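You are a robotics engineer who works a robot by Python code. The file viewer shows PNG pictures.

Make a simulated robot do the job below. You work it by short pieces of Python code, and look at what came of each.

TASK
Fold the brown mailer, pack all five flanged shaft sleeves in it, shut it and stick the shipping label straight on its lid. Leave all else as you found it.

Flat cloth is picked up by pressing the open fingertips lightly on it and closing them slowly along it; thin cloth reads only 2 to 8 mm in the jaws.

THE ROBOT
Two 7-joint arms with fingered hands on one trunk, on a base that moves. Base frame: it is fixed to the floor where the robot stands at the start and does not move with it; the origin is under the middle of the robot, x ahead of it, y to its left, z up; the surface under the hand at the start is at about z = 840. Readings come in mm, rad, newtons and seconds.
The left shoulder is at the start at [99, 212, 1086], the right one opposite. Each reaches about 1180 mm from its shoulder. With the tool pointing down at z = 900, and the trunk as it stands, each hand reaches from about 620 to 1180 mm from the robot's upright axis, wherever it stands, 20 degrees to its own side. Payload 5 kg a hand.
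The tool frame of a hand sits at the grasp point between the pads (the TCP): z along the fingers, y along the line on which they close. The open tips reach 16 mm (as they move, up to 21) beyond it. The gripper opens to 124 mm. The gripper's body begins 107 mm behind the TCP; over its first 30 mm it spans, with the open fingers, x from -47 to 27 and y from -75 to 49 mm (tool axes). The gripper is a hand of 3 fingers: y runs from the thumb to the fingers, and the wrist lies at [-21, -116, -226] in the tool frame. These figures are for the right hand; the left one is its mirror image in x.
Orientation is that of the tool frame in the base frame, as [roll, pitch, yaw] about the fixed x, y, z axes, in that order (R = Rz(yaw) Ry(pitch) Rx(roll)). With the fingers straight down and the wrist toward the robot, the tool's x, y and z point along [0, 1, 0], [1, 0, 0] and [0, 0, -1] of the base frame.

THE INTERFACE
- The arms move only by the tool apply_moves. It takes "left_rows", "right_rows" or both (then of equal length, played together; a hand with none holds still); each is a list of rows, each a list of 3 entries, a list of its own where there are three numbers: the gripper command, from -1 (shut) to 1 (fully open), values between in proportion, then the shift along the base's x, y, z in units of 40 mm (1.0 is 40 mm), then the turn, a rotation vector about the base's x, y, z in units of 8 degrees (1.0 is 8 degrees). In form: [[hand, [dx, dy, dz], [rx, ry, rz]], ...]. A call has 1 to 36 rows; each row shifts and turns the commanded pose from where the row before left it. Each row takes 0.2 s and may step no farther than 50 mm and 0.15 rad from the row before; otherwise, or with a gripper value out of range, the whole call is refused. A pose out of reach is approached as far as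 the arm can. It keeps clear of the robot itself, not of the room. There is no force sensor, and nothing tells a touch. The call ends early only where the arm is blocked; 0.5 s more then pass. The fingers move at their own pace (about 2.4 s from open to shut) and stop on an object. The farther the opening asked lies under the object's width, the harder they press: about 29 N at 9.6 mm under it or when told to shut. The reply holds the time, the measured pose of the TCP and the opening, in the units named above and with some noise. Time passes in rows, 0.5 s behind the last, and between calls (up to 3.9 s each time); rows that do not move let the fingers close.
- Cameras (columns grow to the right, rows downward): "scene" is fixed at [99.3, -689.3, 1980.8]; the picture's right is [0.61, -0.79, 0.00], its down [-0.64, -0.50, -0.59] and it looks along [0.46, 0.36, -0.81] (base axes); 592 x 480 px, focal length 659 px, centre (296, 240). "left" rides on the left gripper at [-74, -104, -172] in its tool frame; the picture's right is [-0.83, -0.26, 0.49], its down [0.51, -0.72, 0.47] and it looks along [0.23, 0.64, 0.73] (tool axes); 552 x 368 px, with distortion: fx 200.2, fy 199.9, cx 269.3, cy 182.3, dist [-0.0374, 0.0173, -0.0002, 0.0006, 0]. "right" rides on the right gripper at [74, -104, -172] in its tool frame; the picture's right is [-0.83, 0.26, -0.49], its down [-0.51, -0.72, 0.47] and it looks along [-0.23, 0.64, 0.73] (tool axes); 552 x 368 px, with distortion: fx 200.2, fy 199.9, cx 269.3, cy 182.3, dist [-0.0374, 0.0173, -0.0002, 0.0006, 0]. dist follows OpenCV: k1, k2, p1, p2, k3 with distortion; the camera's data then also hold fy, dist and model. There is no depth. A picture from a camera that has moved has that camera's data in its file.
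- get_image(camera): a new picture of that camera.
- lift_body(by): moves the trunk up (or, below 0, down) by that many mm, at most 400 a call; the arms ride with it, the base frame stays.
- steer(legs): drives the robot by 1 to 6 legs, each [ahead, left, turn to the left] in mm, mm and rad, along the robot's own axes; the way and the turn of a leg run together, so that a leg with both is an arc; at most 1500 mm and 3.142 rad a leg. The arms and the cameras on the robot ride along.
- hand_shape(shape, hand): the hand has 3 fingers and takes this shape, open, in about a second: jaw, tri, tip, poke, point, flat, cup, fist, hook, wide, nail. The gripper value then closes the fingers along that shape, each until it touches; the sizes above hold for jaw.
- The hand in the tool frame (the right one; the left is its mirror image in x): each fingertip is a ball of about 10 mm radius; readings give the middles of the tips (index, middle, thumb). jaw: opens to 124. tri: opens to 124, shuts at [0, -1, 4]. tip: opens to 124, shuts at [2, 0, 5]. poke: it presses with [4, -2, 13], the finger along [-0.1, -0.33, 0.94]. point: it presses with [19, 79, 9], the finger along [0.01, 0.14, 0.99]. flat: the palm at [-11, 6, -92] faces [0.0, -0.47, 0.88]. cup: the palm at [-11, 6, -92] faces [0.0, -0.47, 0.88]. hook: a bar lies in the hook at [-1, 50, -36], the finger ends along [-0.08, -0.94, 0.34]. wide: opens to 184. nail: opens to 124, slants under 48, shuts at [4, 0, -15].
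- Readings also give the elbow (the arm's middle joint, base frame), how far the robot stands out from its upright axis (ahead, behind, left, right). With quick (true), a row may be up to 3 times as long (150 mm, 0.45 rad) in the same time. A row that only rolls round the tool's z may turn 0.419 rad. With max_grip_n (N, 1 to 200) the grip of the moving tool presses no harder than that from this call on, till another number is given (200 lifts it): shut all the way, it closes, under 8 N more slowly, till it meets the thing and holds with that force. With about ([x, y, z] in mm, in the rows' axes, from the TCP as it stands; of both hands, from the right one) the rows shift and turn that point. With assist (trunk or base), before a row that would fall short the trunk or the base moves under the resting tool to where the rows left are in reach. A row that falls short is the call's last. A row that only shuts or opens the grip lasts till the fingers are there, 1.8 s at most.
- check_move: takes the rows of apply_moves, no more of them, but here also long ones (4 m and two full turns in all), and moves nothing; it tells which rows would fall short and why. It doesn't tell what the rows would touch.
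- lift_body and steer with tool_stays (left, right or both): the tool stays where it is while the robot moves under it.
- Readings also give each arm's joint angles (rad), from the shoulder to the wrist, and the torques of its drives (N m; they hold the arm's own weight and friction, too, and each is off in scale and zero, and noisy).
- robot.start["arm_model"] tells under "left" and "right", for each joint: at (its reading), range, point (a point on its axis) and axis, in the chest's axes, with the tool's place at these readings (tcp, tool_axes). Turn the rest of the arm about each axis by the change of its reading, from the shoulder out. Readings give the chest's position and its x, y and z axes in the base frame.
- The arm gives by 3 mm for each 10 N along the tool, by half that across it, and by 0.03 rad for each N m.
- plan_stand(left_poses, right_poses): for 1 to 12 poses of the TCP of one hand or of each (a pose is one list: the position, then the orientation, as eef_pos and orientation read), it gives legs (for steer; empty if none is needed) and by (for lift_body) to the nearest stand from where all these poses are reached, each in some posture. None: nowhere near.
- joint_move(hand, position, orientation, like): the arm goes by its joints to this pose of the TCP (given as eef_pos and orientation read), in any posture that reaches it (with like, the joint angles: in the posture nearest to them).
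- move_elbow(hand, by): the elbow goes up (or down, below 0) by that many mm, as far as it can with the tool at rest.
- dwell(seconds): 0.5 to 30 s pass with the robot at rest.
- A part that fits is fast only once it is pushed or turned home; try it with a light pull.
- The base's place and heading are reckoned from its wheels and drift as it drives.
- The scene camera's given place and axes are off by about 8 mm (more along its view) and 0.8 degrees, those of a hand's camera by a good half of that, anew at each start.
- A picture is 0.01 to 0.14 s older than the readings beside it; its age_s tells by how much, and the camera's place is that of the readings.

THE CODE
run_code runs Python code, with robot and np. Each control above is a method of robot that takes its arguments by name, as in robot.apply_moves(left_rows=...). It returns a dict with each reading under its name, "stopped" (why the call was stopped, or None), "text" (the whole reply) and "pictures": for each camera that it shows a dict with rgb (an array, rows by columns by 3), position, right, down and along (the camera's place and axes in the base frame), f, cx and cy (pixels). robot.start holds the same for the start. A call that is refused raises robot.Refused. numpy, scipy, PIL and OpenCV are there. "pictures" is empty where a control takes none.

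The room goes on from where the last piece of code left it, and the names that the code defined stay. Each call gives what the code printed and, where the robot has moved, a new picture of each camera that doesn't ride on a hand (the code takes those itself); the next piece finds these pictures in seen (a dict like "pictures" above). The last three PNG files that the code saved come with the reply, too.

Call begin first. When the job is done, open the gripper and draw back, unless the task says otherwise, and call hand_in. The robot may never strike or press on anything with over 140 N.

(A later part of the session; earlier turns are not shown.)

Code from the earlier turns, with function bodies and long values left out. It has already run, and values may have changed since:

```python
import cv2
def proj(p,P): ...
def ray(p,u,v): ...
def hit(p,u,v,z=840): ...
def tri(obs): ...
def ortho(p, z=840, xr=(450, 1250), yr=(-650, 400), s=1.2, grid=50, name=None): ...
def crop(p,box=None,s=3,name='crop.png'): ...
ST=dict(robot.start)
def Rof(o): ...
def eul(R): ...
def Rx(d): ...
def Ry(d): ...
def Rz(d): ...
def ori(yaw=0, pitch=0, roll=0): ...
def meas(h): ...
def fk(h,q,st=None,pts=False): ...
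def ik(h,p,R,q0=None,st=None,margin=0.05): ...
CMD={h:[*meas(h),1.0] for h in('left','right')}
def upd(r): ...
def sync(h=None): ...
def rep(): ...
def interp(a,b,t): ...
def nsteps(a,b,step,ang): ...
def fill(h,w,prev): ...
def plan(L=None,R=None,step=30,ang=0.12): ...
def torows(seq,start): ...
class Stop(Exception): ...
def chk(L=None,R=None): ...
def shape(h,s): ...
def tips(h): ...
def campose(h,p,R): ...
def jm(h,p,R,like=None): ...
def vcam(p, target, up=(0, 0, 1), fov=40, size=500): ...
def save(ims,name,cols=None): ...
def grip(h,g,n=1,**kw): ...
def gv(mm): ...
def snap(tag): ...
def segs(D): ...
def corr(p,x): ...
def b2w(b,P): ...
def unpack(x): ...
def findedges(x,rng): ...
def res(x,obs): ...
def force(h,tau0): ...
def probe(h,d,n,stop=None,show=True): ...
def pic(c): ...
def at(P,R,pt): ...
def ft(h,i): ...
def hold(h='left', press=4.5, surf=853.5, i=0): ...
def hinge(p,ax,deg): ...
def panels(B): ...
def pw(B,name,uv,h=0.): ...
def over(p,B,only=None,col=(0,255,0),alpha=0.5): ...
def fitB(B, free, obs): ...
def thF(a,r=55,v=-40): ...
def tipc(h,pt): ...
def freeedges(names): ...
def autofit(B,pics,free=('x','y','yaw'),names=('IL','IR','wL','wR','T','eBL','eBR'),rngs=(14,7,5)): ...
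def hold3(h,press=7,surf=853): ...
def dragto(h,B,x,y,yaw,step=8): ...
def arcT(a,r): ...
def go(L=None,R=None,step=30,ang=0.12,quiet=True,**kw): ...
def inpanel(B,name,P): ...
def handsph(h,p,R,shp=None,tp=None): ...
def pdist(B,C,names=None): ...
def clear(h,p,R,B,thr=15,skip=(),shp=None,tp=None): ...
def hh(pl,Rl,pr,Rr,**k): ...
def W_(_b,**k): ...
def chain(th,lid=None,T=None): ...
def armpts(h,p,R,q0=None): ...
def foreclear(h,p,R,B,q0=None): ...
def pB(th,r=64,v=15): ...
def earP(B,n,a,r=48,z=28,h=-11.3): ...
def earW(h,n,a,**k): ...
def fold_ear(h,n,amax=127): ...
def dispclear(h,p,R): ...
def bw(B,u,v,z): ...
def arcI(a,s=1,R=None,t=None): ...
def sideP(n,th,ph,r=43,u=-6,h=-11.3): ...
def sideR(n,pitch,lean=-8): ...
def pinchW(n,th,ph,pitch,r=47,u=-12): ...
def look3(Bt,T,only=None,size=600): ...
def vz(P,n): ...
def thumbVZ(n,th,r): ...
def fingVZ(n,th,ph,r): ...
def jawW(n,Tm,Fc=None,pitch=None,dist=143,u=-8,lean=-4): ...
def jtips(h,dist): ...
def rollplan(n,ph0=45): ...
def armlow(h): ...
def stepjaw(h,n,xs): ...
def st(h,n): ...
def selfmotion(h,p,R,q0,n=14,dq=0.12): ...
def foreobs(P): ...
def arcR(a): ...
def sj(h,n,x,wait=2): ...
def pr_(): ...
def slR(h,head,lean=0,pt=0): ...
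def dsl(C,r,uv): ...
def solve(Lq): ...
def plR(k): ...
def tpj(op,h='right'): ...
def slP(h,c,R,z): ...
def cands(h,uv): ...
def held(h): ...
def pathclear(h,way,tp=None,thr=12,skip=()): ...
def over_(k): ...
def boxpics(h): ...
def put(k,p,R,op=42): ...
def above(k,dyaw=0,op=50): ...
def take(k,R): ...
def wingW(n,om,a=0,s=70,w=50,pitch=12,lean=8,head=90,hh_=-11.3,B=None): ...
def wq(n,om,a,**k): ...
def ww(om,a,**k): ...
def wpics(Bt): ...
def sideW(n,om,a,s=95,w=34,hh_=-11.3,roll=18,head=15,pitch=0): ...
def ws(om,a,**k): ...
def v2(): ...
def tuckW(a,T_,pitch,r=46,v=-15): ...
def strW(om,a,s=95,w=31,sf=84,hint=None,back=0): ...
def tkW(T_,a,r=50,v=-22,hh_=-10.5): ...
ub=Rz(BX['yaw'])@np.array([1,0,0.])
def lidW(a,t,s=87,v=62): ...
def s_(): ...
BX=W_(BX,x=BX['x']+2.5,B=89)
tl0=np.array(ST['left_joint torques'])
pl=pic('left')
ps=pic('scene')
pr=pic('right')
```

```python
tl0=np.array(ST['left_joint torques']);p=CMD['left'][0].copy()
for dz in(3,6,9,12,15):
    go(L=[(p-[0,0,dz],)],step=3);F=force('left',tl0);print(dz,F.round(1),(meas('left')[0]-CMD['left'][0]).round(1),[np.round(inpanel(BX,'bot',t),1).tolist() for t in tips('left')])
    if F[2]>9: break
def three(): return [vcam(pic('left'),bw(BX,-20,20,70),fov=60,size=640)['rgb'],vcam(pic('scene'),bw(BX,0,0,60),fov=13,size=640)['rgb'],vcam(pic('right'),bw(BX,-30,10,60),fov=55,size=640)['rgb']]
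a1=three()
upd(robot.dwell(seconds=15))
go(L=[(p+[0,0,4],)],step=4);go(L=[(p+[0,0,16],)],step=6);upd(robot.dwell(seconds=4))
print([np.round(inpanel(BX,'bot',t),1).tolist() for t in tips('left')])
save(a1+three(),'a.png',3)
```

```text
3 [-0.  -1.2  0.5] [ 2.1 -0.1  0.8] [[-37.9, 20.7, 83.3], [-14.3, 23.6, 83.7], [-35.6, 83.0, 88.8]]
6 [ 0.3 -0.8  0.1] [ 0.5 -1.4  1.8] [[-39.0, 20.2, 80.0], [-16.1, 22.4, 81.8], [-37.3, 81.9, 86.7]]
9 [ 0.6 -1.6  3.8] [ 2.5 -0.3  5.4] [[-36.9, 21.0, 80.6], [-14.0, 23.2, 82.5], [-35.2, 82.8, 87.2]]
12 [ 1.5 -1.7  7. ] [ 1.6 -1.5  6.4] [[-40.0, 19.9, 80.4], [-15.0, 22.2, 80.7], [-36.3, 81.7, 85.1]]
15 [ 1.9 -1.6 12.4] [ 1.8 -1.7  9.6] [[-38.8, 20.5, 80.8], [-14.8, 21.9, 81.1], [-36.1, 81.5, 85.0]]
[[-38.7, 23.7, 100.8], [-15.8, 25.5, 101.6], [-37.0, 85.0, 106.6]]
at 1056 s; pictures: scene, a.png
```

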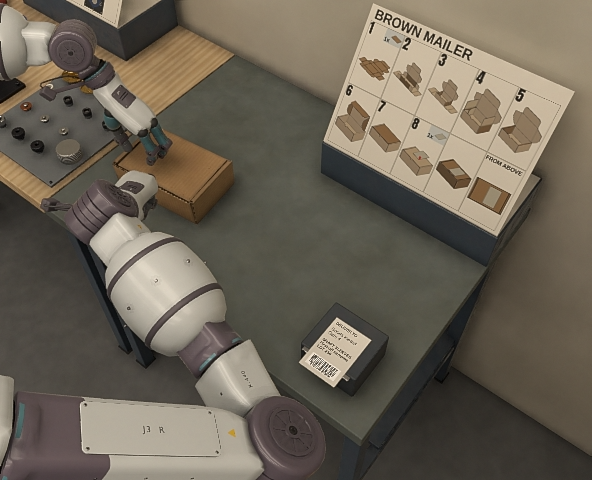

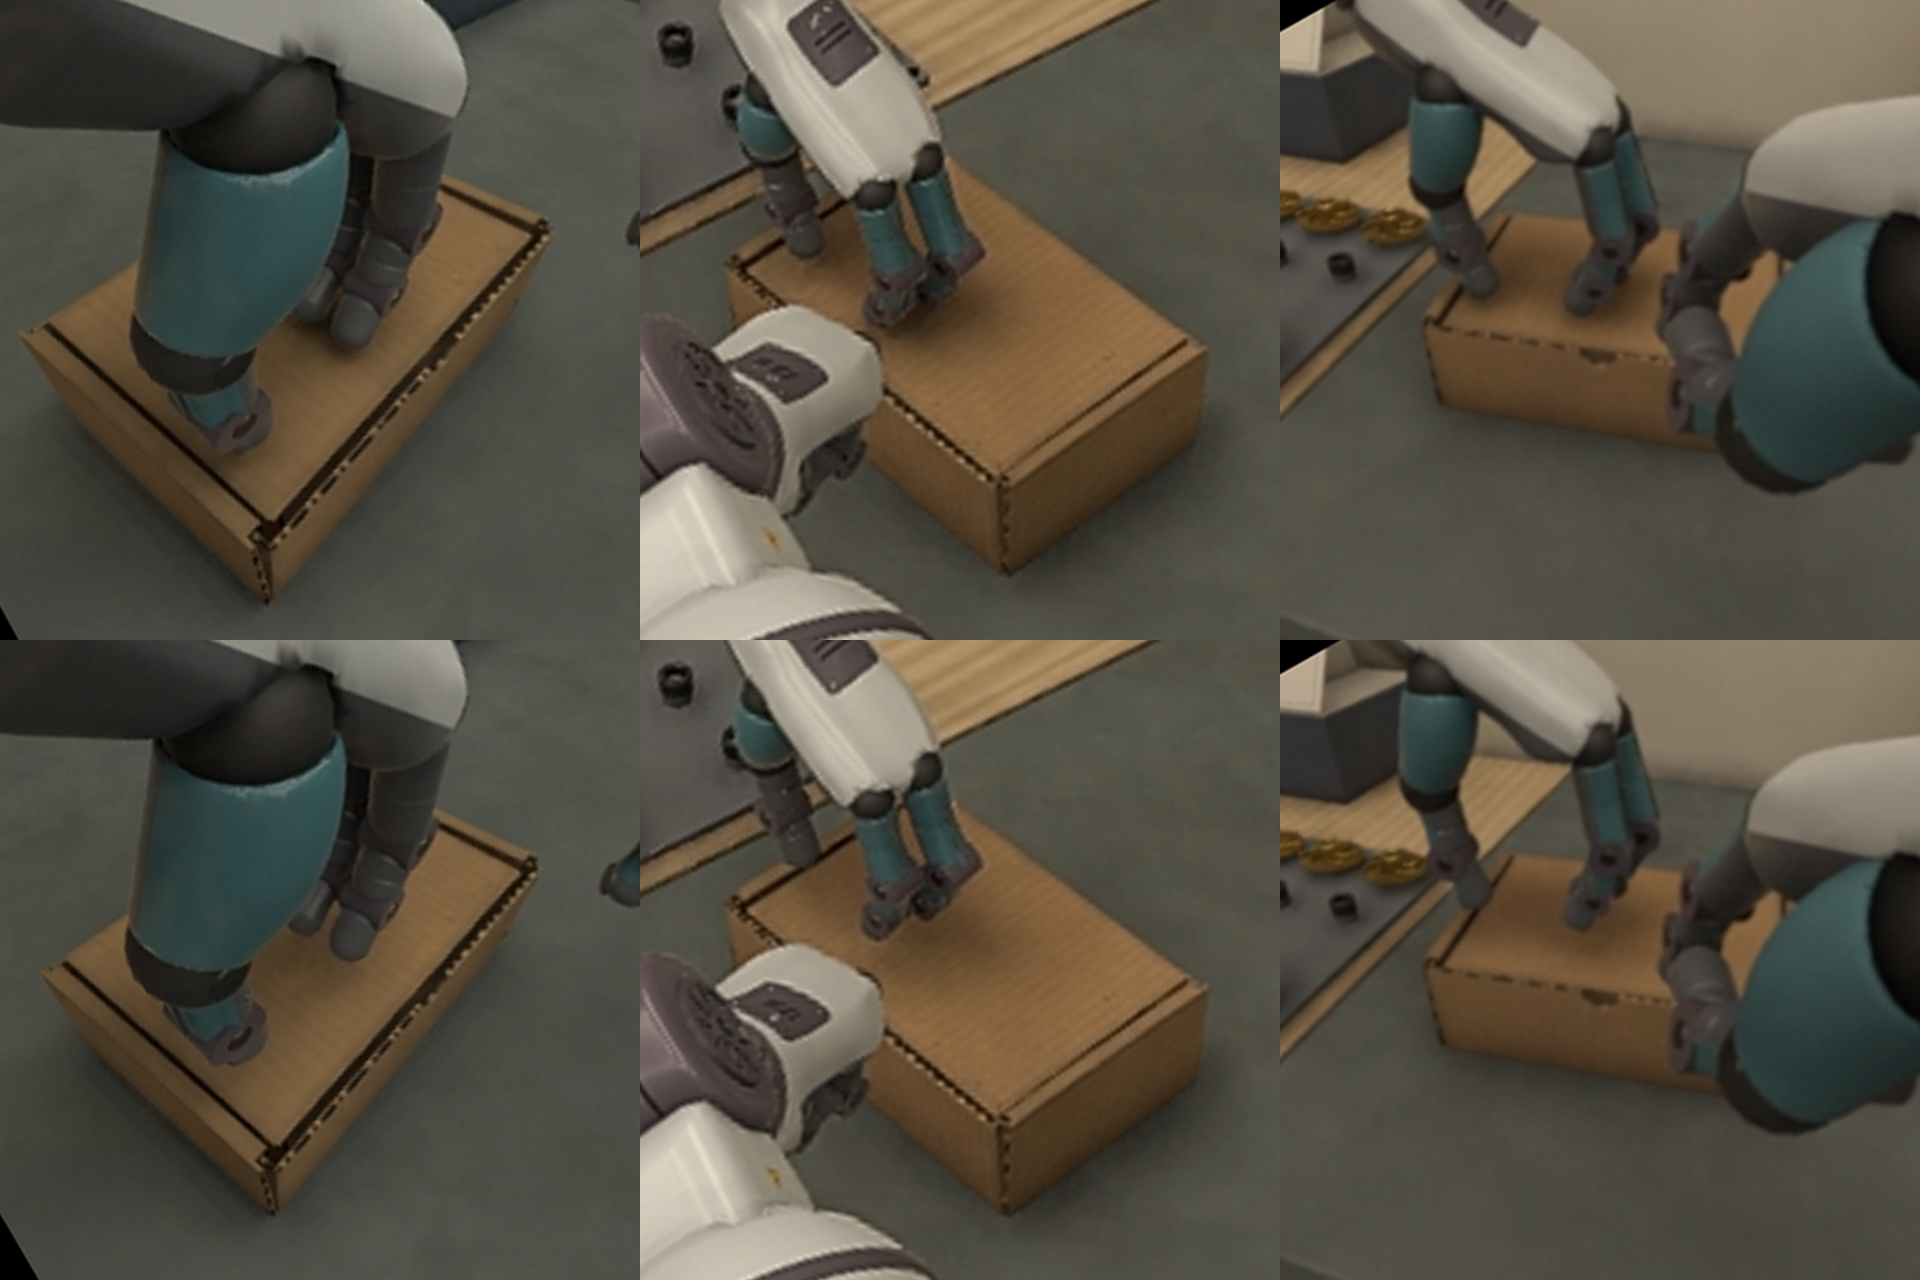

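```python
BX=W_(BX,lid=92.5,T=88,wL=90,wR=90)
go(L=[(np.array([700,300,1020.]),ori(-80,10))],R=[(np.array([520,-60,1010.]),ori(12,25))],step=30)
shape('right','jaw');grip('right',gv(40),1)
way=[(np.array([450,-250,1020.]),ori(5,45)),(np.array([420,-418,985.]),ori(0,62))]
for p,R in way+[(np.array([520,-418,912.]),ori(0,75))]: print(dispclear('right',p,R),ik('right',p,R)[0].round(2),ik('right',p,R)[1].round(3))
chk(R=way+[(np.array([470,-418,925.]),ori(0,75)),(np.array([520,-418,912.]),ori(0,75))])
ps=pic('scene')
save([ortho(ps,910.5,(490,680),(-500,-340),s=4,grid=20),ortho(ps,917,(620,810),(0,260),s=3.5,grid=20)],'a.png',2)
```

```text
right jaw 115.5 [[8.2, 70.5, 3.8], [-15.9, 67.1, 5.3], [1.4, -68.2, 3.7]]
(139, array([  52., -676., 1236.])) [ 0.28  1.38 -1.01  2.46 -1.02 -1.06  1.95] 0.133
(93, array([  37., -691., 1329.])) [ 0.32  1.59 -1.3   2.27 -1.43 -1.41  2.45] 0.0
(-10, array([  64., -658., 1183.])) [ 0.37  1.26 -1.2   1.88 -1.59 -1.41  2.54] 0.0
right hand would fall short: row 1, 2 (row 1: joint 4 at its end (1 is at the shoulder); short by 173.0 mm and 0.314 rad; another posture of the arm reaches the last pose; with assist the robot looks for a place from which the rows are in reach)
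right fingertips at the last pose, as now bent (base frame): [[533.0, -410.0, 940.0], [533.0, -433.0, 940.0], [517.0, -418.0, 883.0]]
at 1061 s; pictures: scene, a.png
```

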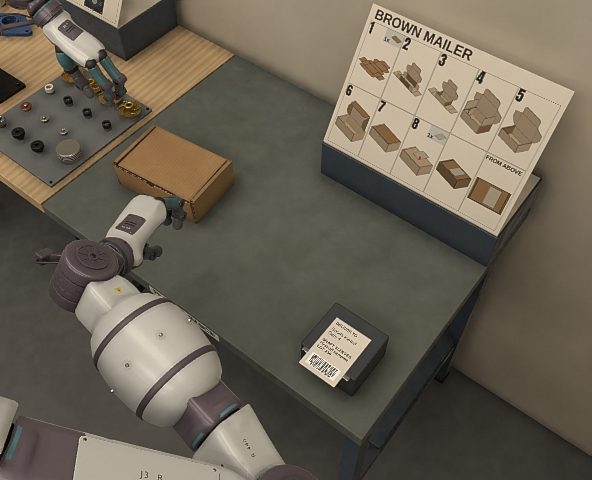

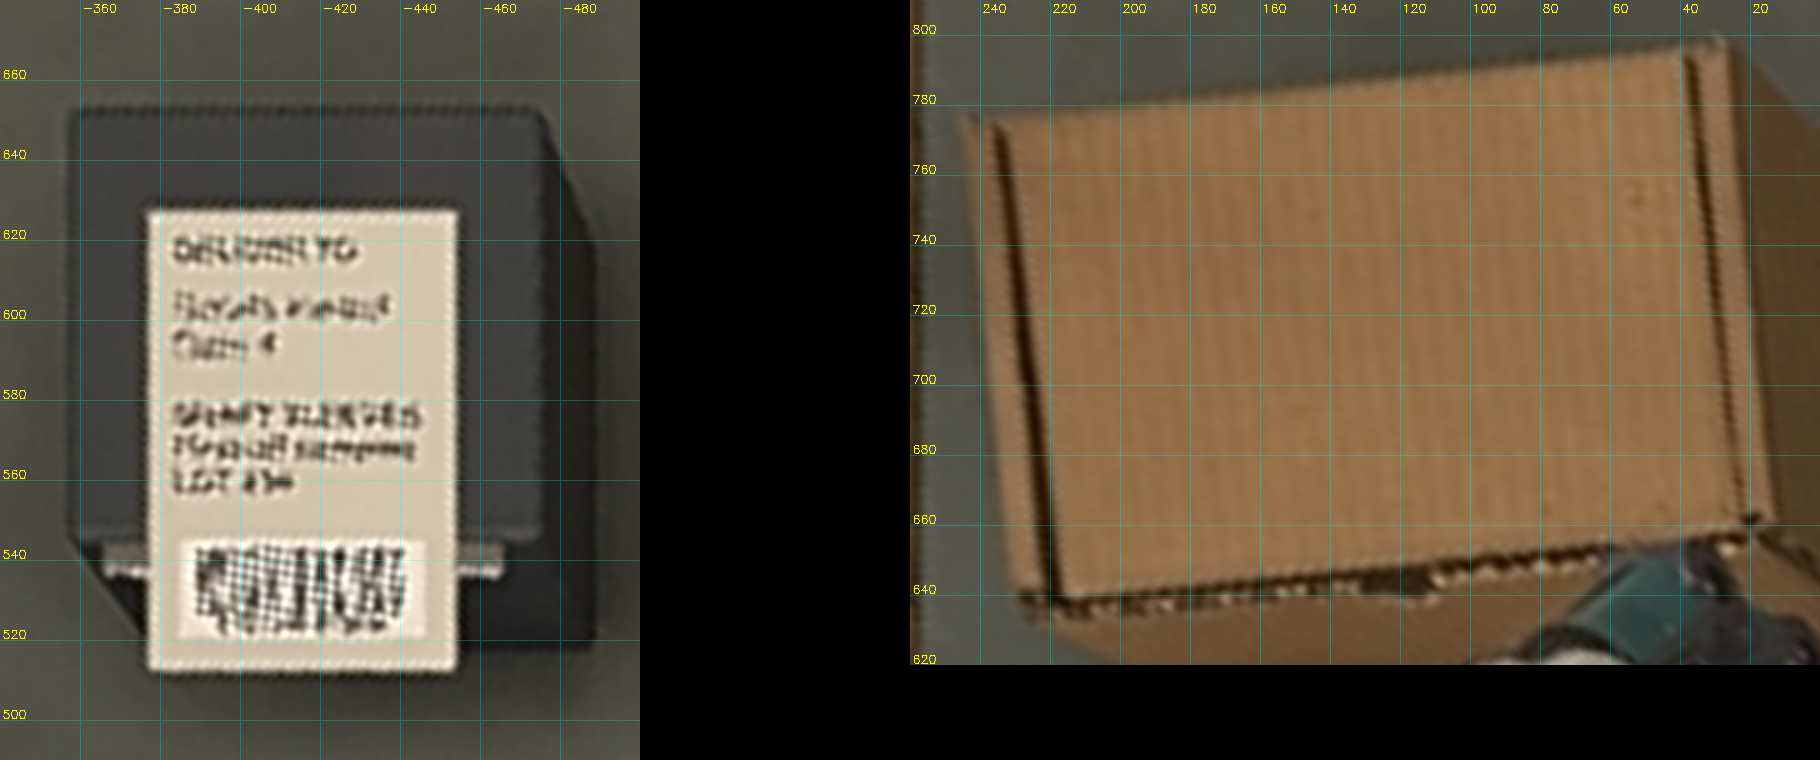

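```python
pl=pic('left');pr=pic('right')
save([cv2.resize(pl['rgb'],None,fx=1.8,fy=1.8,interpolation=cv2.INTER_CUBIC),cv2.resize(pr['rgb'],None,fx=1.8,fy=1.8,interpolation=cv2.INTER_CUBIC)],'a.png',2)
print(pl['position'],np.round(ST['right_joint angles'],2));print({k:v for k,v in ST.items() if 'chest' in k or 'stands' in k or 'base' in k})
```

```text
[ 607.231  422.359 1171.64 ] [ 0.9   0.86 -1.22  2.48 -0.07 -1.37  1.24]
{'stands out': [750.0, 260.0, 691.0, 640.0], 'chest position': [5.4, -0.5, 1360.1], 'chest axes': [[0.9764, 0.0, -0.2161], [0.0, 1.0, 0.0], [0.2161, 0.0, 0.9764]]}
at 1061 s; pictures: a.png
```

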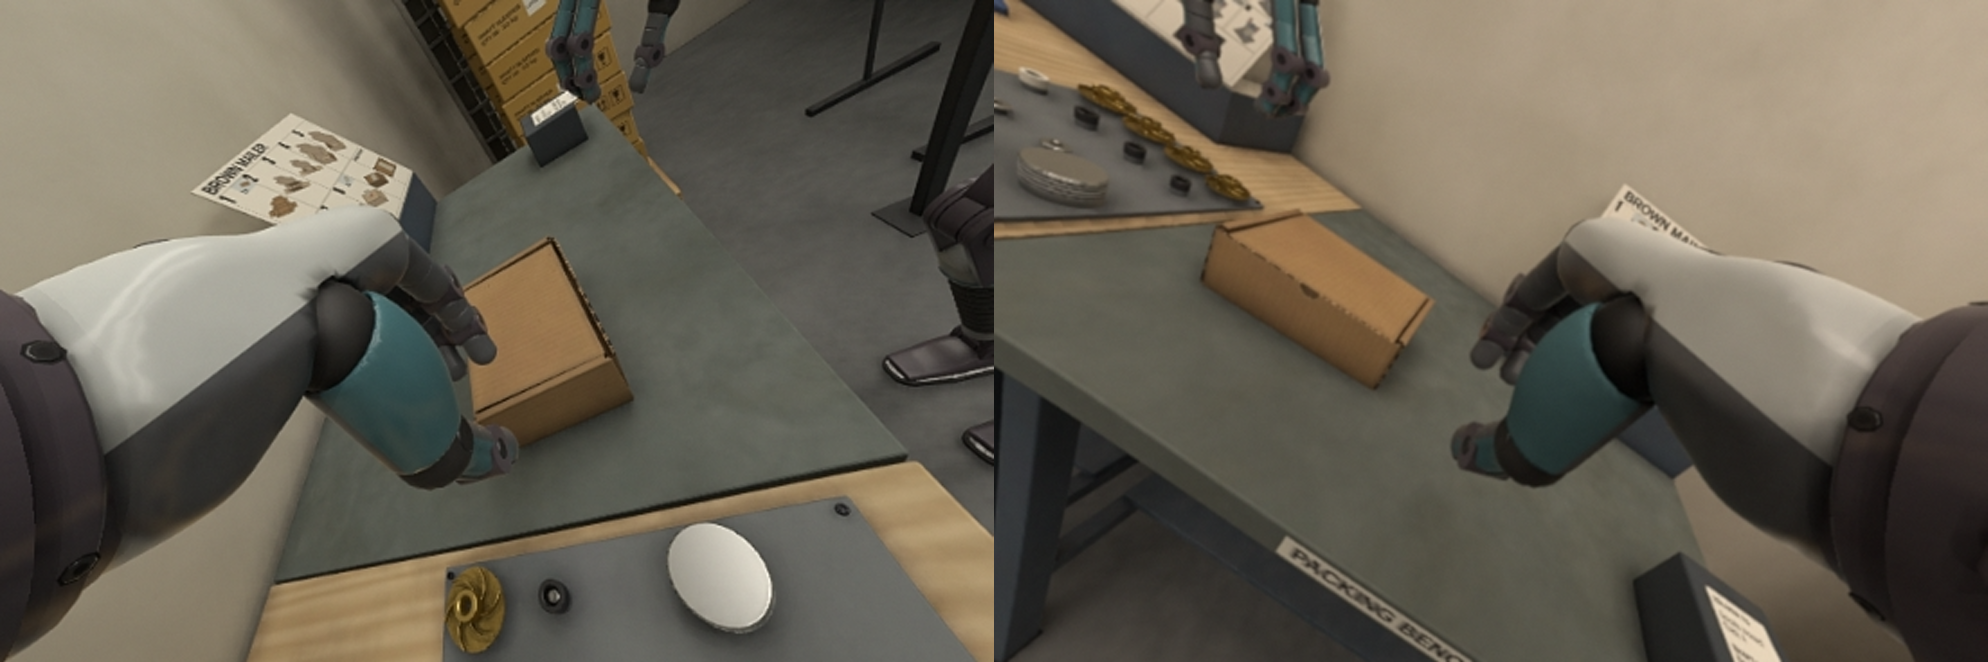

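```python
print('post foot',hit(pl,915/1.8,212/1.8,0).round(0),'T foot',hit(pl,868/1.8,80/1.8,0).round(0),'shoe',hit(pl,890/1.8,375/1.8,0).round(0))
way=[(np.array([535,-150,965.]),ori(8,45)),(np.array([500,-270,960.]),ori(3,58)),(np.array([465,-350,955.]),ori(0,66)),(np.array([450,-416,945.]),ori(0,72)),(np.array([520,-416,912.]),ori(0,78))]
q=np.array(ST['right_joint angles'])
for p,R in way:
    q,e,P=ik('right',p,R,q);C,r,tag=handsph('right',p,R);m=C[:,0]+r>485
    print(p,q.round(2),round(e,3),'elbow',P[3].round(0),'wrist',P[5].round(0),'hand low over table',(C[m,2]-r[m]).min().round(0) if m.any() else None)
chk(R=way)
```

```text
post foot [-260. -574.    0.] T foot [ -631. -1349.     0.] shoe [ 109. -101.    0.]
[ 535. -150.  965.] [ 0.63  1.06 -1.23  2.36 -0.76 -1.11  1.63] 0.0 elbow [ 143. -612. 1119.] wrist [ 299. -205. 1043.] hand low over table 931.0
[ 500. -270.  960.] [ 0.43  1.26 -1.21  2.29 -1.23 -1.19  2.06] 0.001 elbow [  75. -658. 1185.] wrist [ 249. -305.  981.] hand low over table 923.0
[ 465. -350.  955.] [ 0.33  1.36 -1.23  2.2  -1.45 -1.37  2.29] 0.0 elbow [  52. -673. 1224.] wrist [ 212. -371.  941.] hand low over table 969.0
[ 450. -416.  945.] [ 0.29  1.4  -1.24  2.07 -1.57 -1.49  2.48] 0.001 elbow [  45. -678. 1243.] wrist [ 200. -437.  905.] hand low over table None
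[ 520. -416.  912.] [ 0.37  1.24 -1.2   1.85 -1.63 -1.45  2.55] 0.0 elbow [  66. -653. 1171.] wrist [ 275. -437.  846.] hand low over table 866.0
every row is in reach
right fingertips at the last pose, as now bent (base frame): [[531.0, -408.0, 940.0], [532.0, -431.0, 941.0], [518.0, -416.0, 883.0]]
at 1061 s; pictures: scene
```

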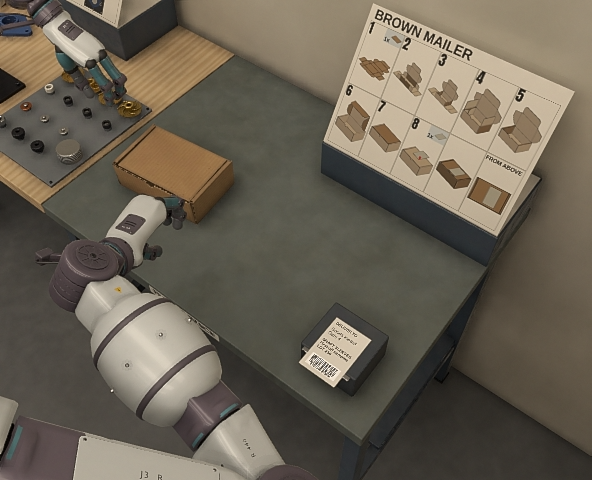

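```python
go(L=[(np.array([640,300,1060.]),ori(-125,38))],step=30,ang=0.14)
pl=pic('left');im=cv2.resize(pl['rgb'],None,fx=2.5,fy=2.5,interpolation=cv2.INTER_CUBIC)
for z in range(0,2001,200):
    u,v=proj(pl,np.array([-260,-574,z]))*2.5;cv2.circle(im,(int(u),int(v)),4,(0,255,0),-1)
u,v=proj(pl,np.array([99,-689,1981]))*2.5;cv2.circle(im,(int(u),int(v)),5,(255,0,0),-1)
save([im],'a.png',1);print(armlow('left'))
```

```text
low 1112 at [788. 477.] elbow [ 352.  537. 1223.] disp 821
at 1063 s; pictures: scene, a.png
```

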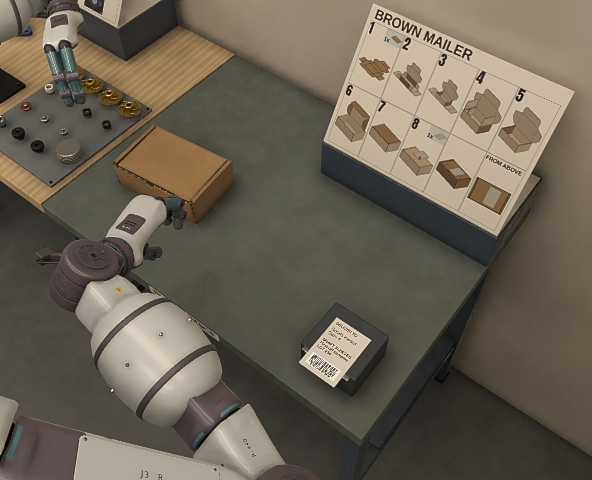

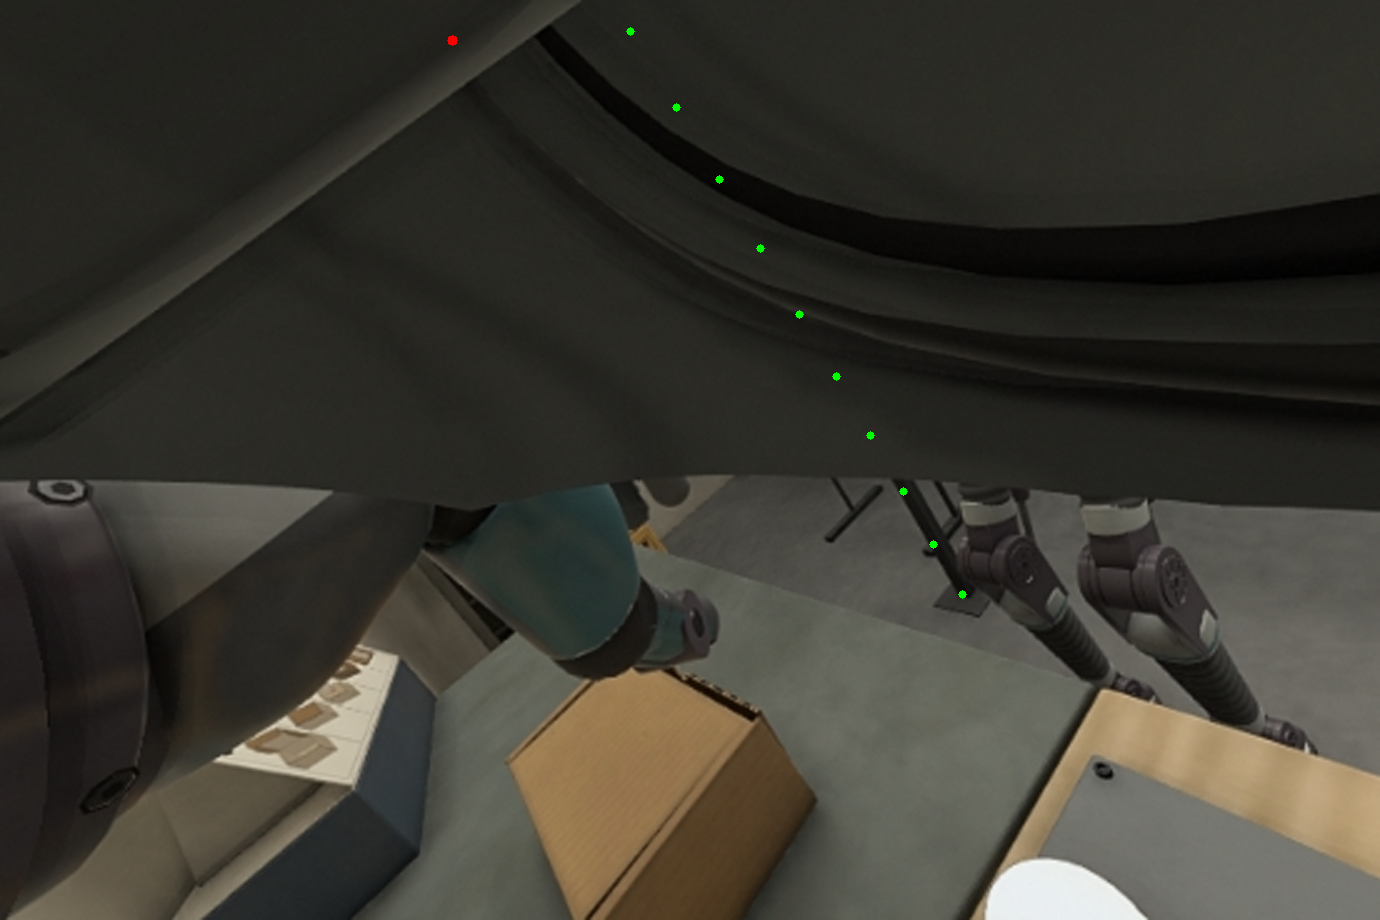

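```python
go(L=[(np.array([690,310,1020.]),ori(-80,10))],step=30,ang=0.14)
for w in way[:4]:
    go(R=[w],step=30,ang=0.14);print(armlow('right'),np.round(ST['right_joint angles'],2))
pr=pic('right');print(pr['position'].round(0))
save([vcam(pr,[545,-416,905],fov=50,size=900)['rgb'],cv2.resize(pr['rgb'],None,fx=1.8,fy=1.8,interpolation=cv2.INTER_CUBIC)],'a.png',2)
```

```text
low 983 at [ 301. -205.] elbow [ 143. -611. 1119.] disp 220 [ 0.63  1.06 -1.23  2.36 -0.77 -1.1   1.63]
low 921 at [ 250. -305.] elbow [  80. -657. 1188.] disp 209 [ 0.47  1.26 -1.25  2.28 -1.23 -1.2   2.07]
low 881 at [ 210. -372.] elbow [  53. -672. 1224.] disp 237 [ 0.36  1.36 -1.26  2.19 -1.46 -1.38  2.3 ]
low 845 at [ 199. -438.] elbow [  45. -677. 1242.] disp 248 [ 0.31  1.4  -1.26  2.06 -1.57 -1.49  2.49]
[ 250. -341.  896.]
at 1070 s; pictures: scene, a.png
```

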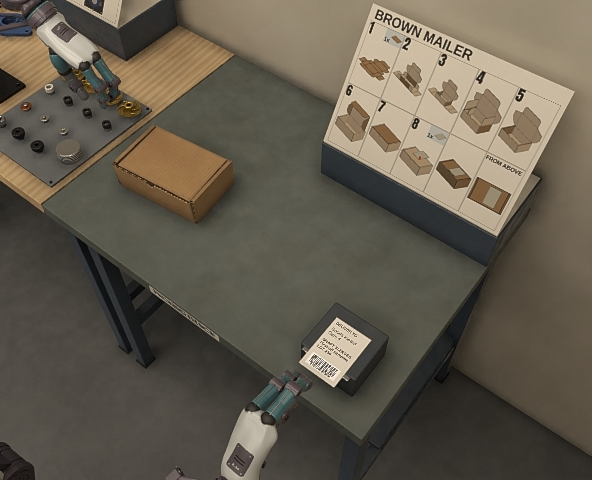

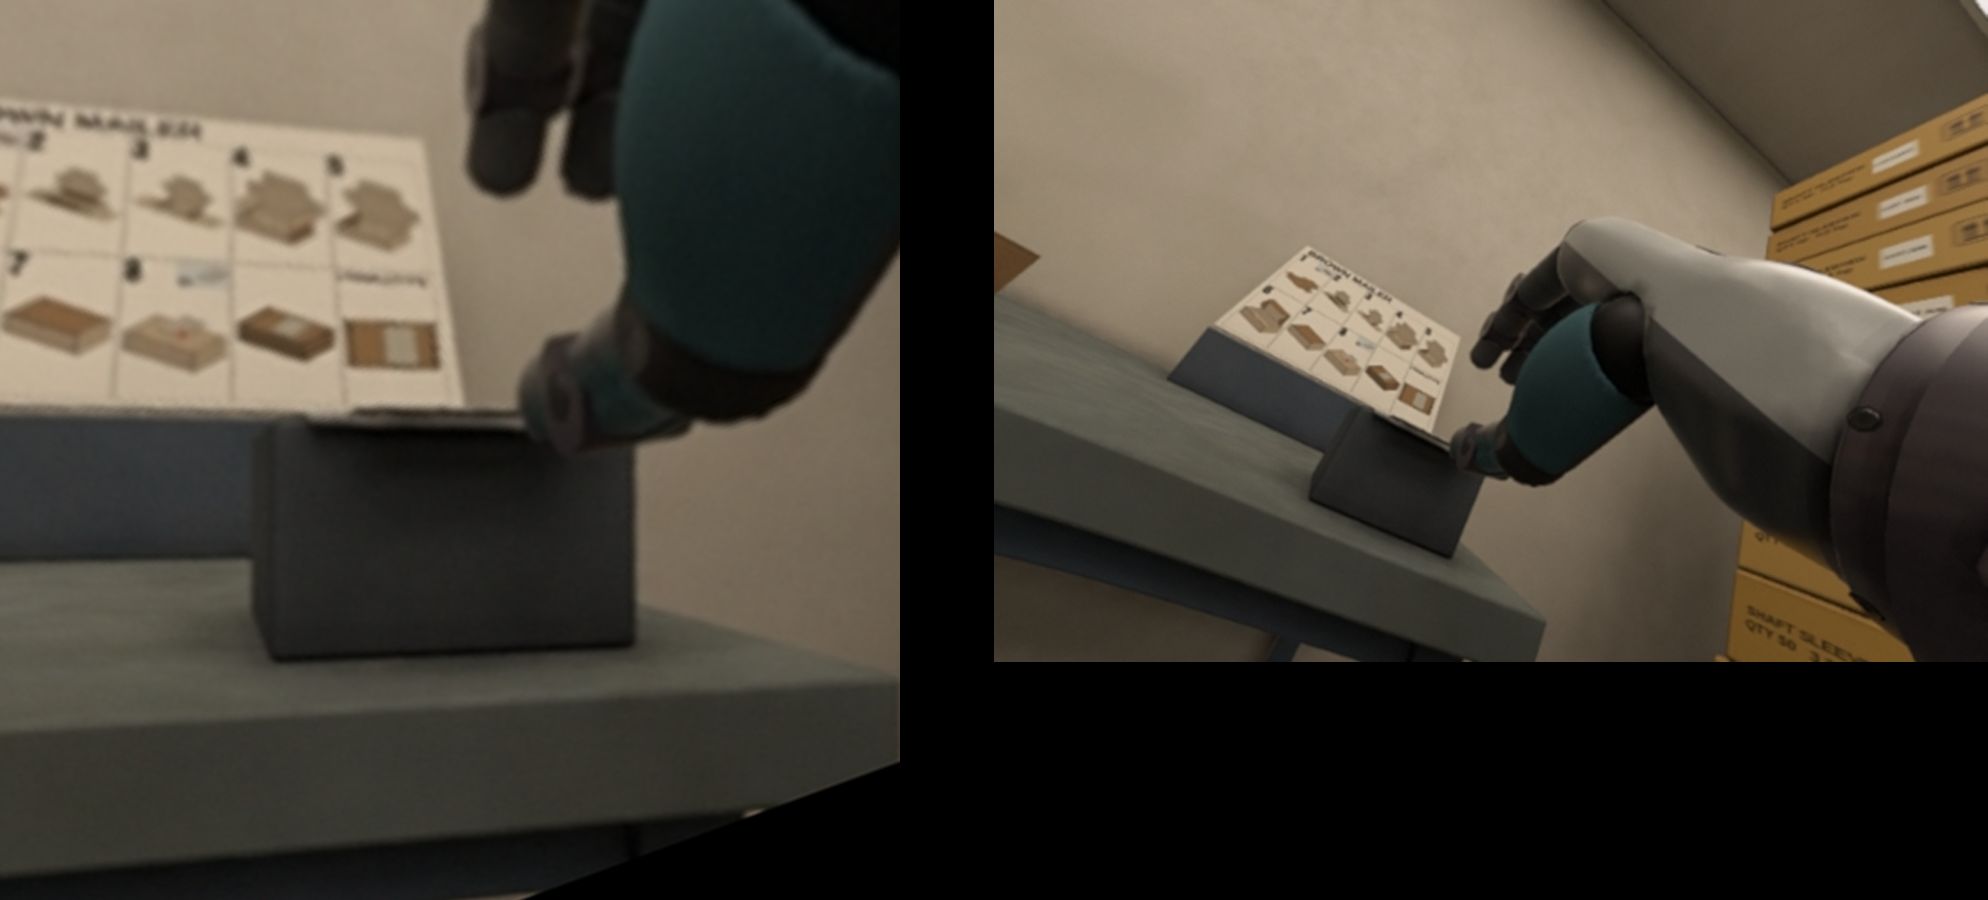

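```python
ps=pic('scene')
vr=vcam(pr,[520,-400,908],fov=22,size=(1000,500));vs=vcam(ps,[540,-416,910],fov=7,size=(700,700))
im=vr['rgb'].copy()
for P in([511.5,-377,910.5],[511.5,-454.5,910.5],[536,-366,908],[545,-357,910.5],[545,-357,840.7]):
    u,v=proj(vr,np.array(P,float));cv2.circle(im,(int(u),int(v)),3,(0,255,0),-1)
save([im,vs['rgb']],'a.png',2)
shape('right','tri');grip('right',gv(30),1);print(ST['right_fingertips'])
```

```text
right tri 117.1 [[12.7, 68.7, 4.3], [-11.5, 71.7, 4.8], [-0.1, -71.9, 2.3]]
[[11.8, 24.0, 5.0], [-12.0, 24.4, 5.5], [-0.6, -27.0, 3.1]]
at 1074 s; pictures: scene, a.png
```

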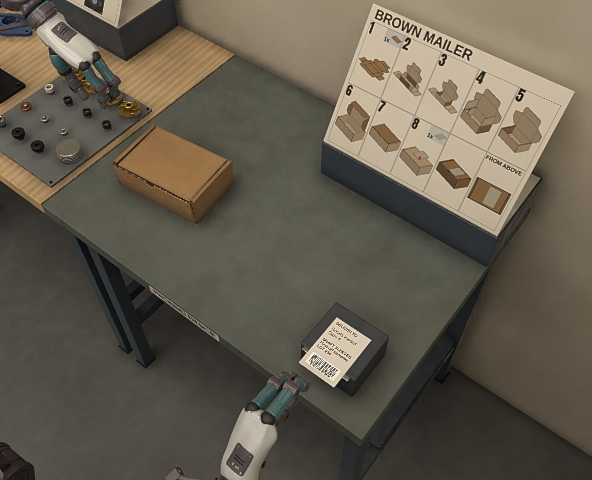

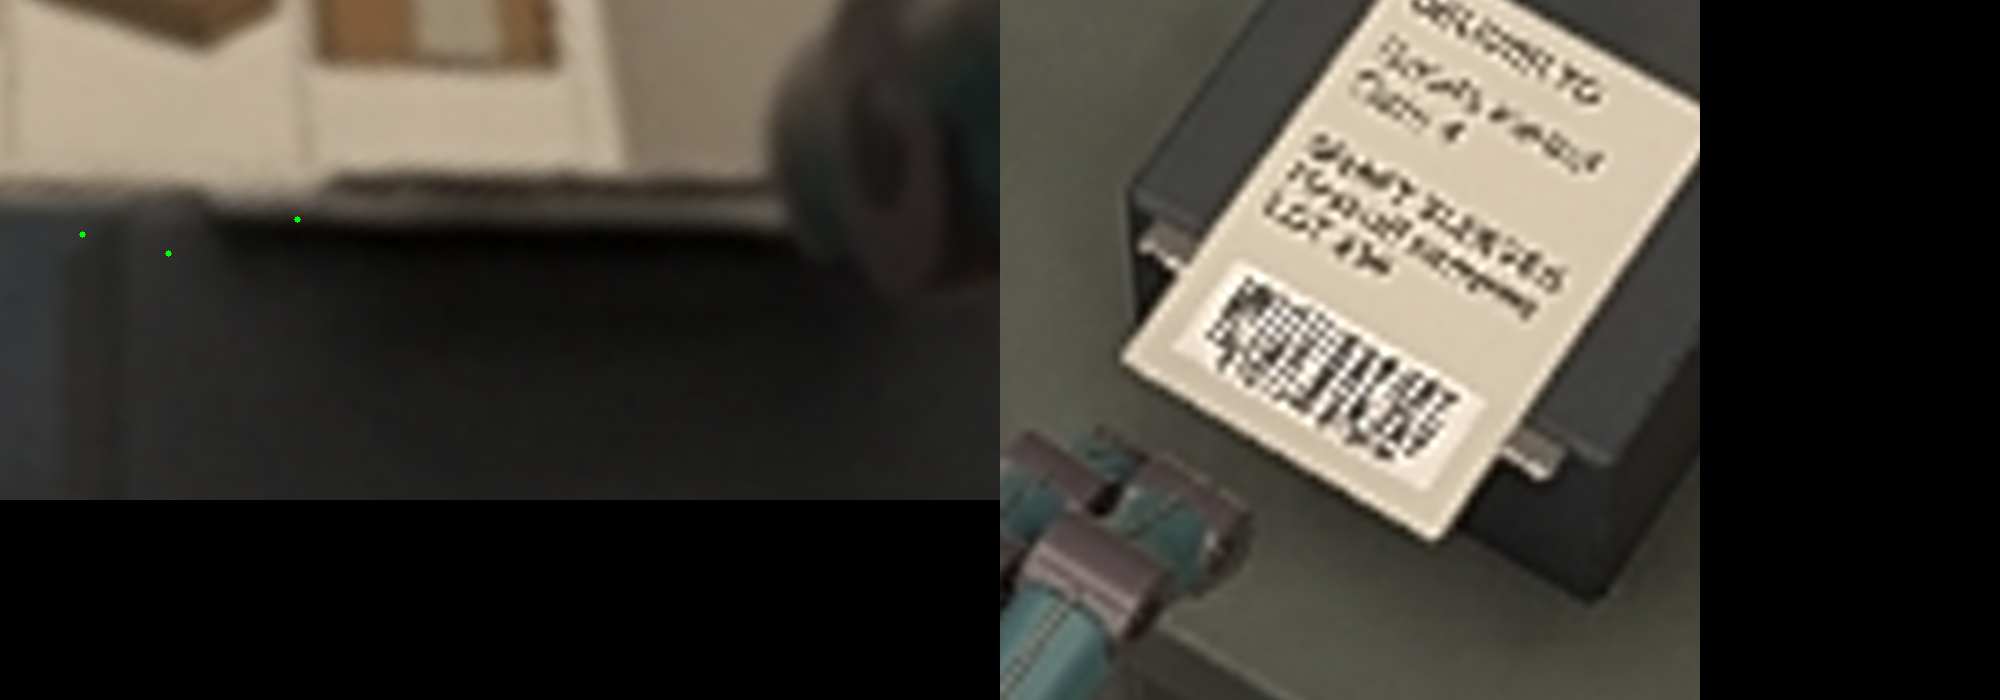

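```python
RL=ori(0,85);pq=np.array([0,-0.5,4.5])
def lp(x,y=-417.5,z=913,R=None): R=RL if R is None else R;return (at(np.array([x,y,z]),R,pq),R)
C,r,tag=handsph('right',*lp(521));d=np.hypot(np.maximum(485-C[:,0],0),np.maximum(C[:,2]-840.7,0))-r;print('table clr',d.min().round(0),tag[d.argmin()])
chk(R=[lp(470,z=920),lp(521)])
go(R=[lp(470,z=918),lp(496)],step=15)
pr=pic('right');ps=pic('scene');print(tips('right').round(1))
vr=vcam(pr,[515,-410,912],fov=32,size=(900,700));vs=vcam(ps,[530,-416,913],fov=7,size=(700,700))
im=vr['rgb'].copy()
for P in([510,-379,913],[510,-456.5,913],[536,-367,910],[545,-358,913]):
    u,v=proj(vr,np.array(P,float));cv2.circle(im,(int(u),int(v)),3,(0,255,0),-1)
for t in tips('right'):
    u,v=proj(vr,t);cv2.circle(im,(int(u),int(v)),3,(255,0,0),-1)
im2=vs['rgb'].copy()
for t in tips('right'):
    u,v=proj(vs,t);cv2.circle(im2,(int(u),int(v)),3,(255,0,0),-1)
save([im,im2],'a.png',2)
```

```text
table clr 26.0 th
every row is in reach
right fingertips at the last pose, as now bent (base frame): [[524.0, -406.0, 938.0], [524.0, -430.0, 938.0], [518.0, -417.0, 888.0]]
[[ 499.9 -405.5  937.4]
 [ 500.4 -429.3  937.6]
 [ 492.8 -416.2  887.9]]
at 1075 s; pictures: scene, a.png
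```

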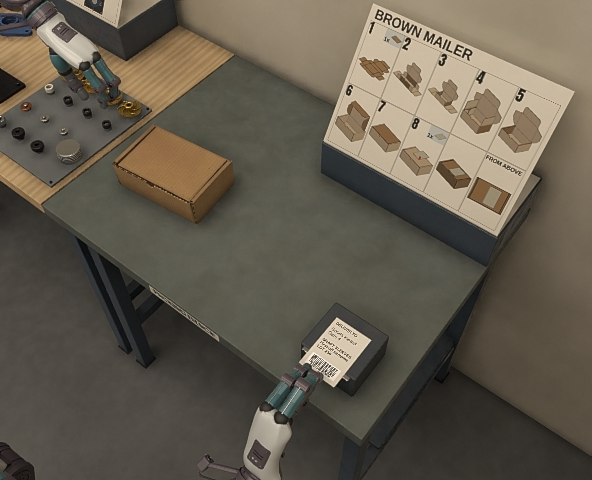

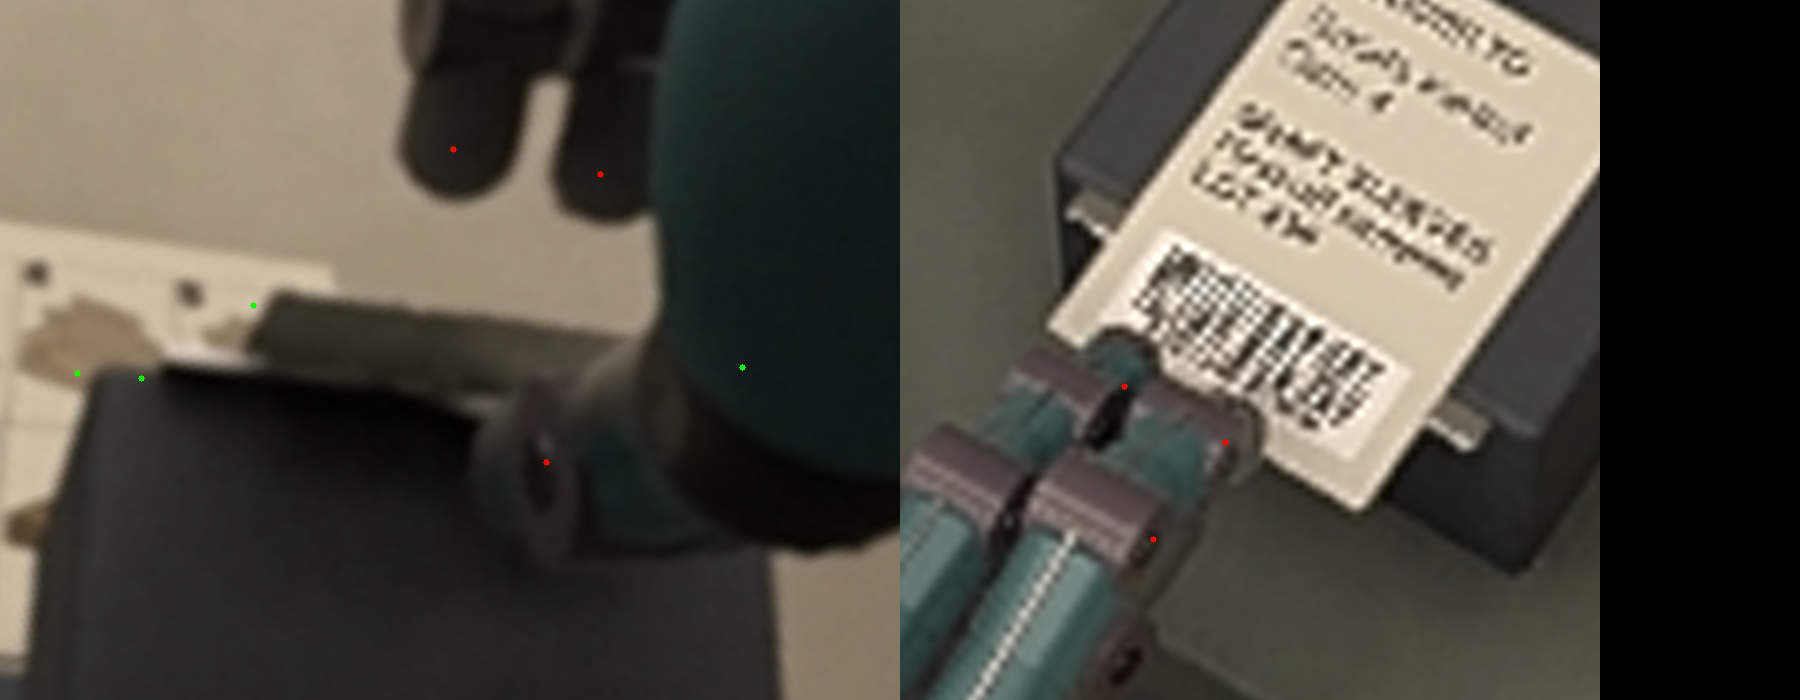

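```python
go(R=[lp(510,-419,913.5),lp(521.5,-419,913.5),lp(521.5,-419,913.5)],step=8)
print(tips('right').round(1))
def lpics(T,fr=38,fs=8):
    return [vcam(pic('right'),T,fov=fr,size=(800,640))['rgb'],vcam(pic('scene'),np.array(T)+[35,0,0],fov=fs,size=(640,640))['rgb']]
grip('right',-1,1,max_grip_n=10);print(ST['right_opening'],ST['right_fingertips'],tips('right').round(1),(meas('right')[0]-CMD['right'][0]).round(1))
save(lpics([525,-415,912]),'a.png',2)
```

```text
[[ 524.4 -409.2  938.3]
 [ 524.9 -433.   938.6]
 [ 517.3 -420.   888.8]]
0.0 [[12.2, 7.9, 4.7], [-13.4, 9.3, 4.7], [0.3, -9.5, 3.0]] [[ 523.8 -406.2  922.8]
 [ 524.  -431.8  924.2]
 [ 520.7 -418.1  905.6]] [1.4 0.6 0.9]
at 1078 s; pictures: scene, a.png
```

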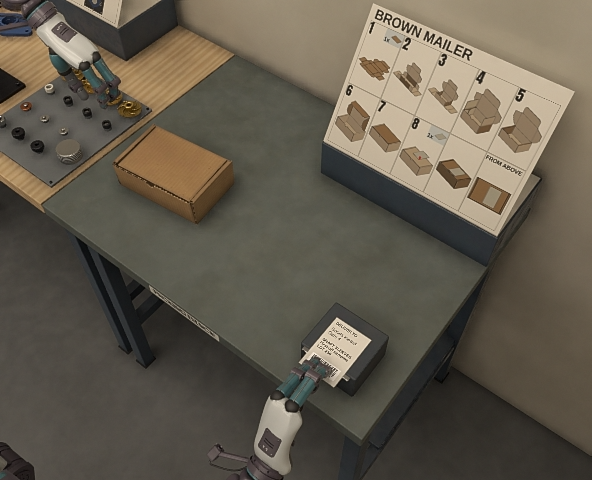

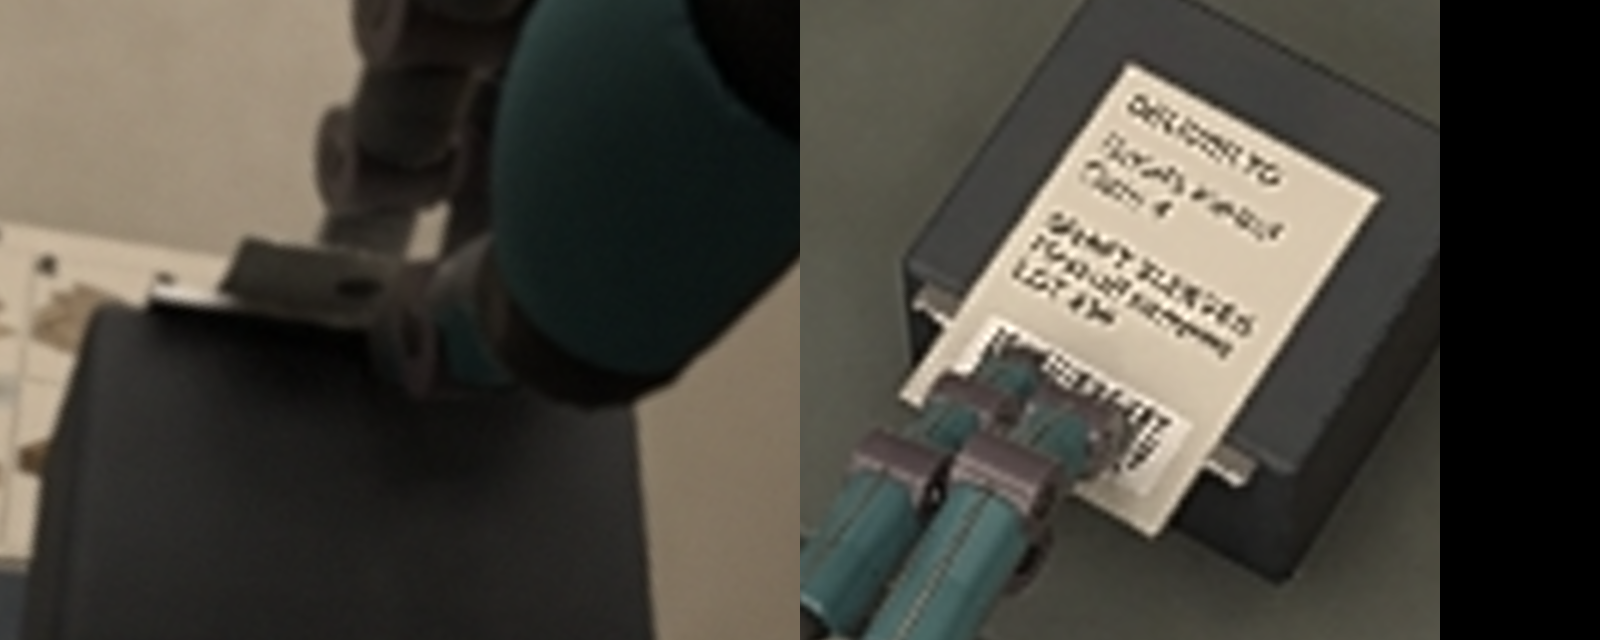

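```python
tr0=np.array(ST['right_joint torques']);p=CMD['right'][0].copy()
go(R=[(p+[-8,0,2],),(p+[-24,0,7],)],step=10);print(force('right',tr0).round(1),(meas('right')[0]-CMD['right'][0]).round(1),ST['right_fingertips'])
save(lpics([510,-415,915],fs=9),'a.png',2)
```

```text
[ 2.4  1.  -1.5] [ 0.5 -0.3 -0.9] [[12.1, 7.7, 6.4], [-12.3, 8.0, 4.1], [0.3, -9.5, 3.0]]
at 1079 s; pictures: scene, a.png
```

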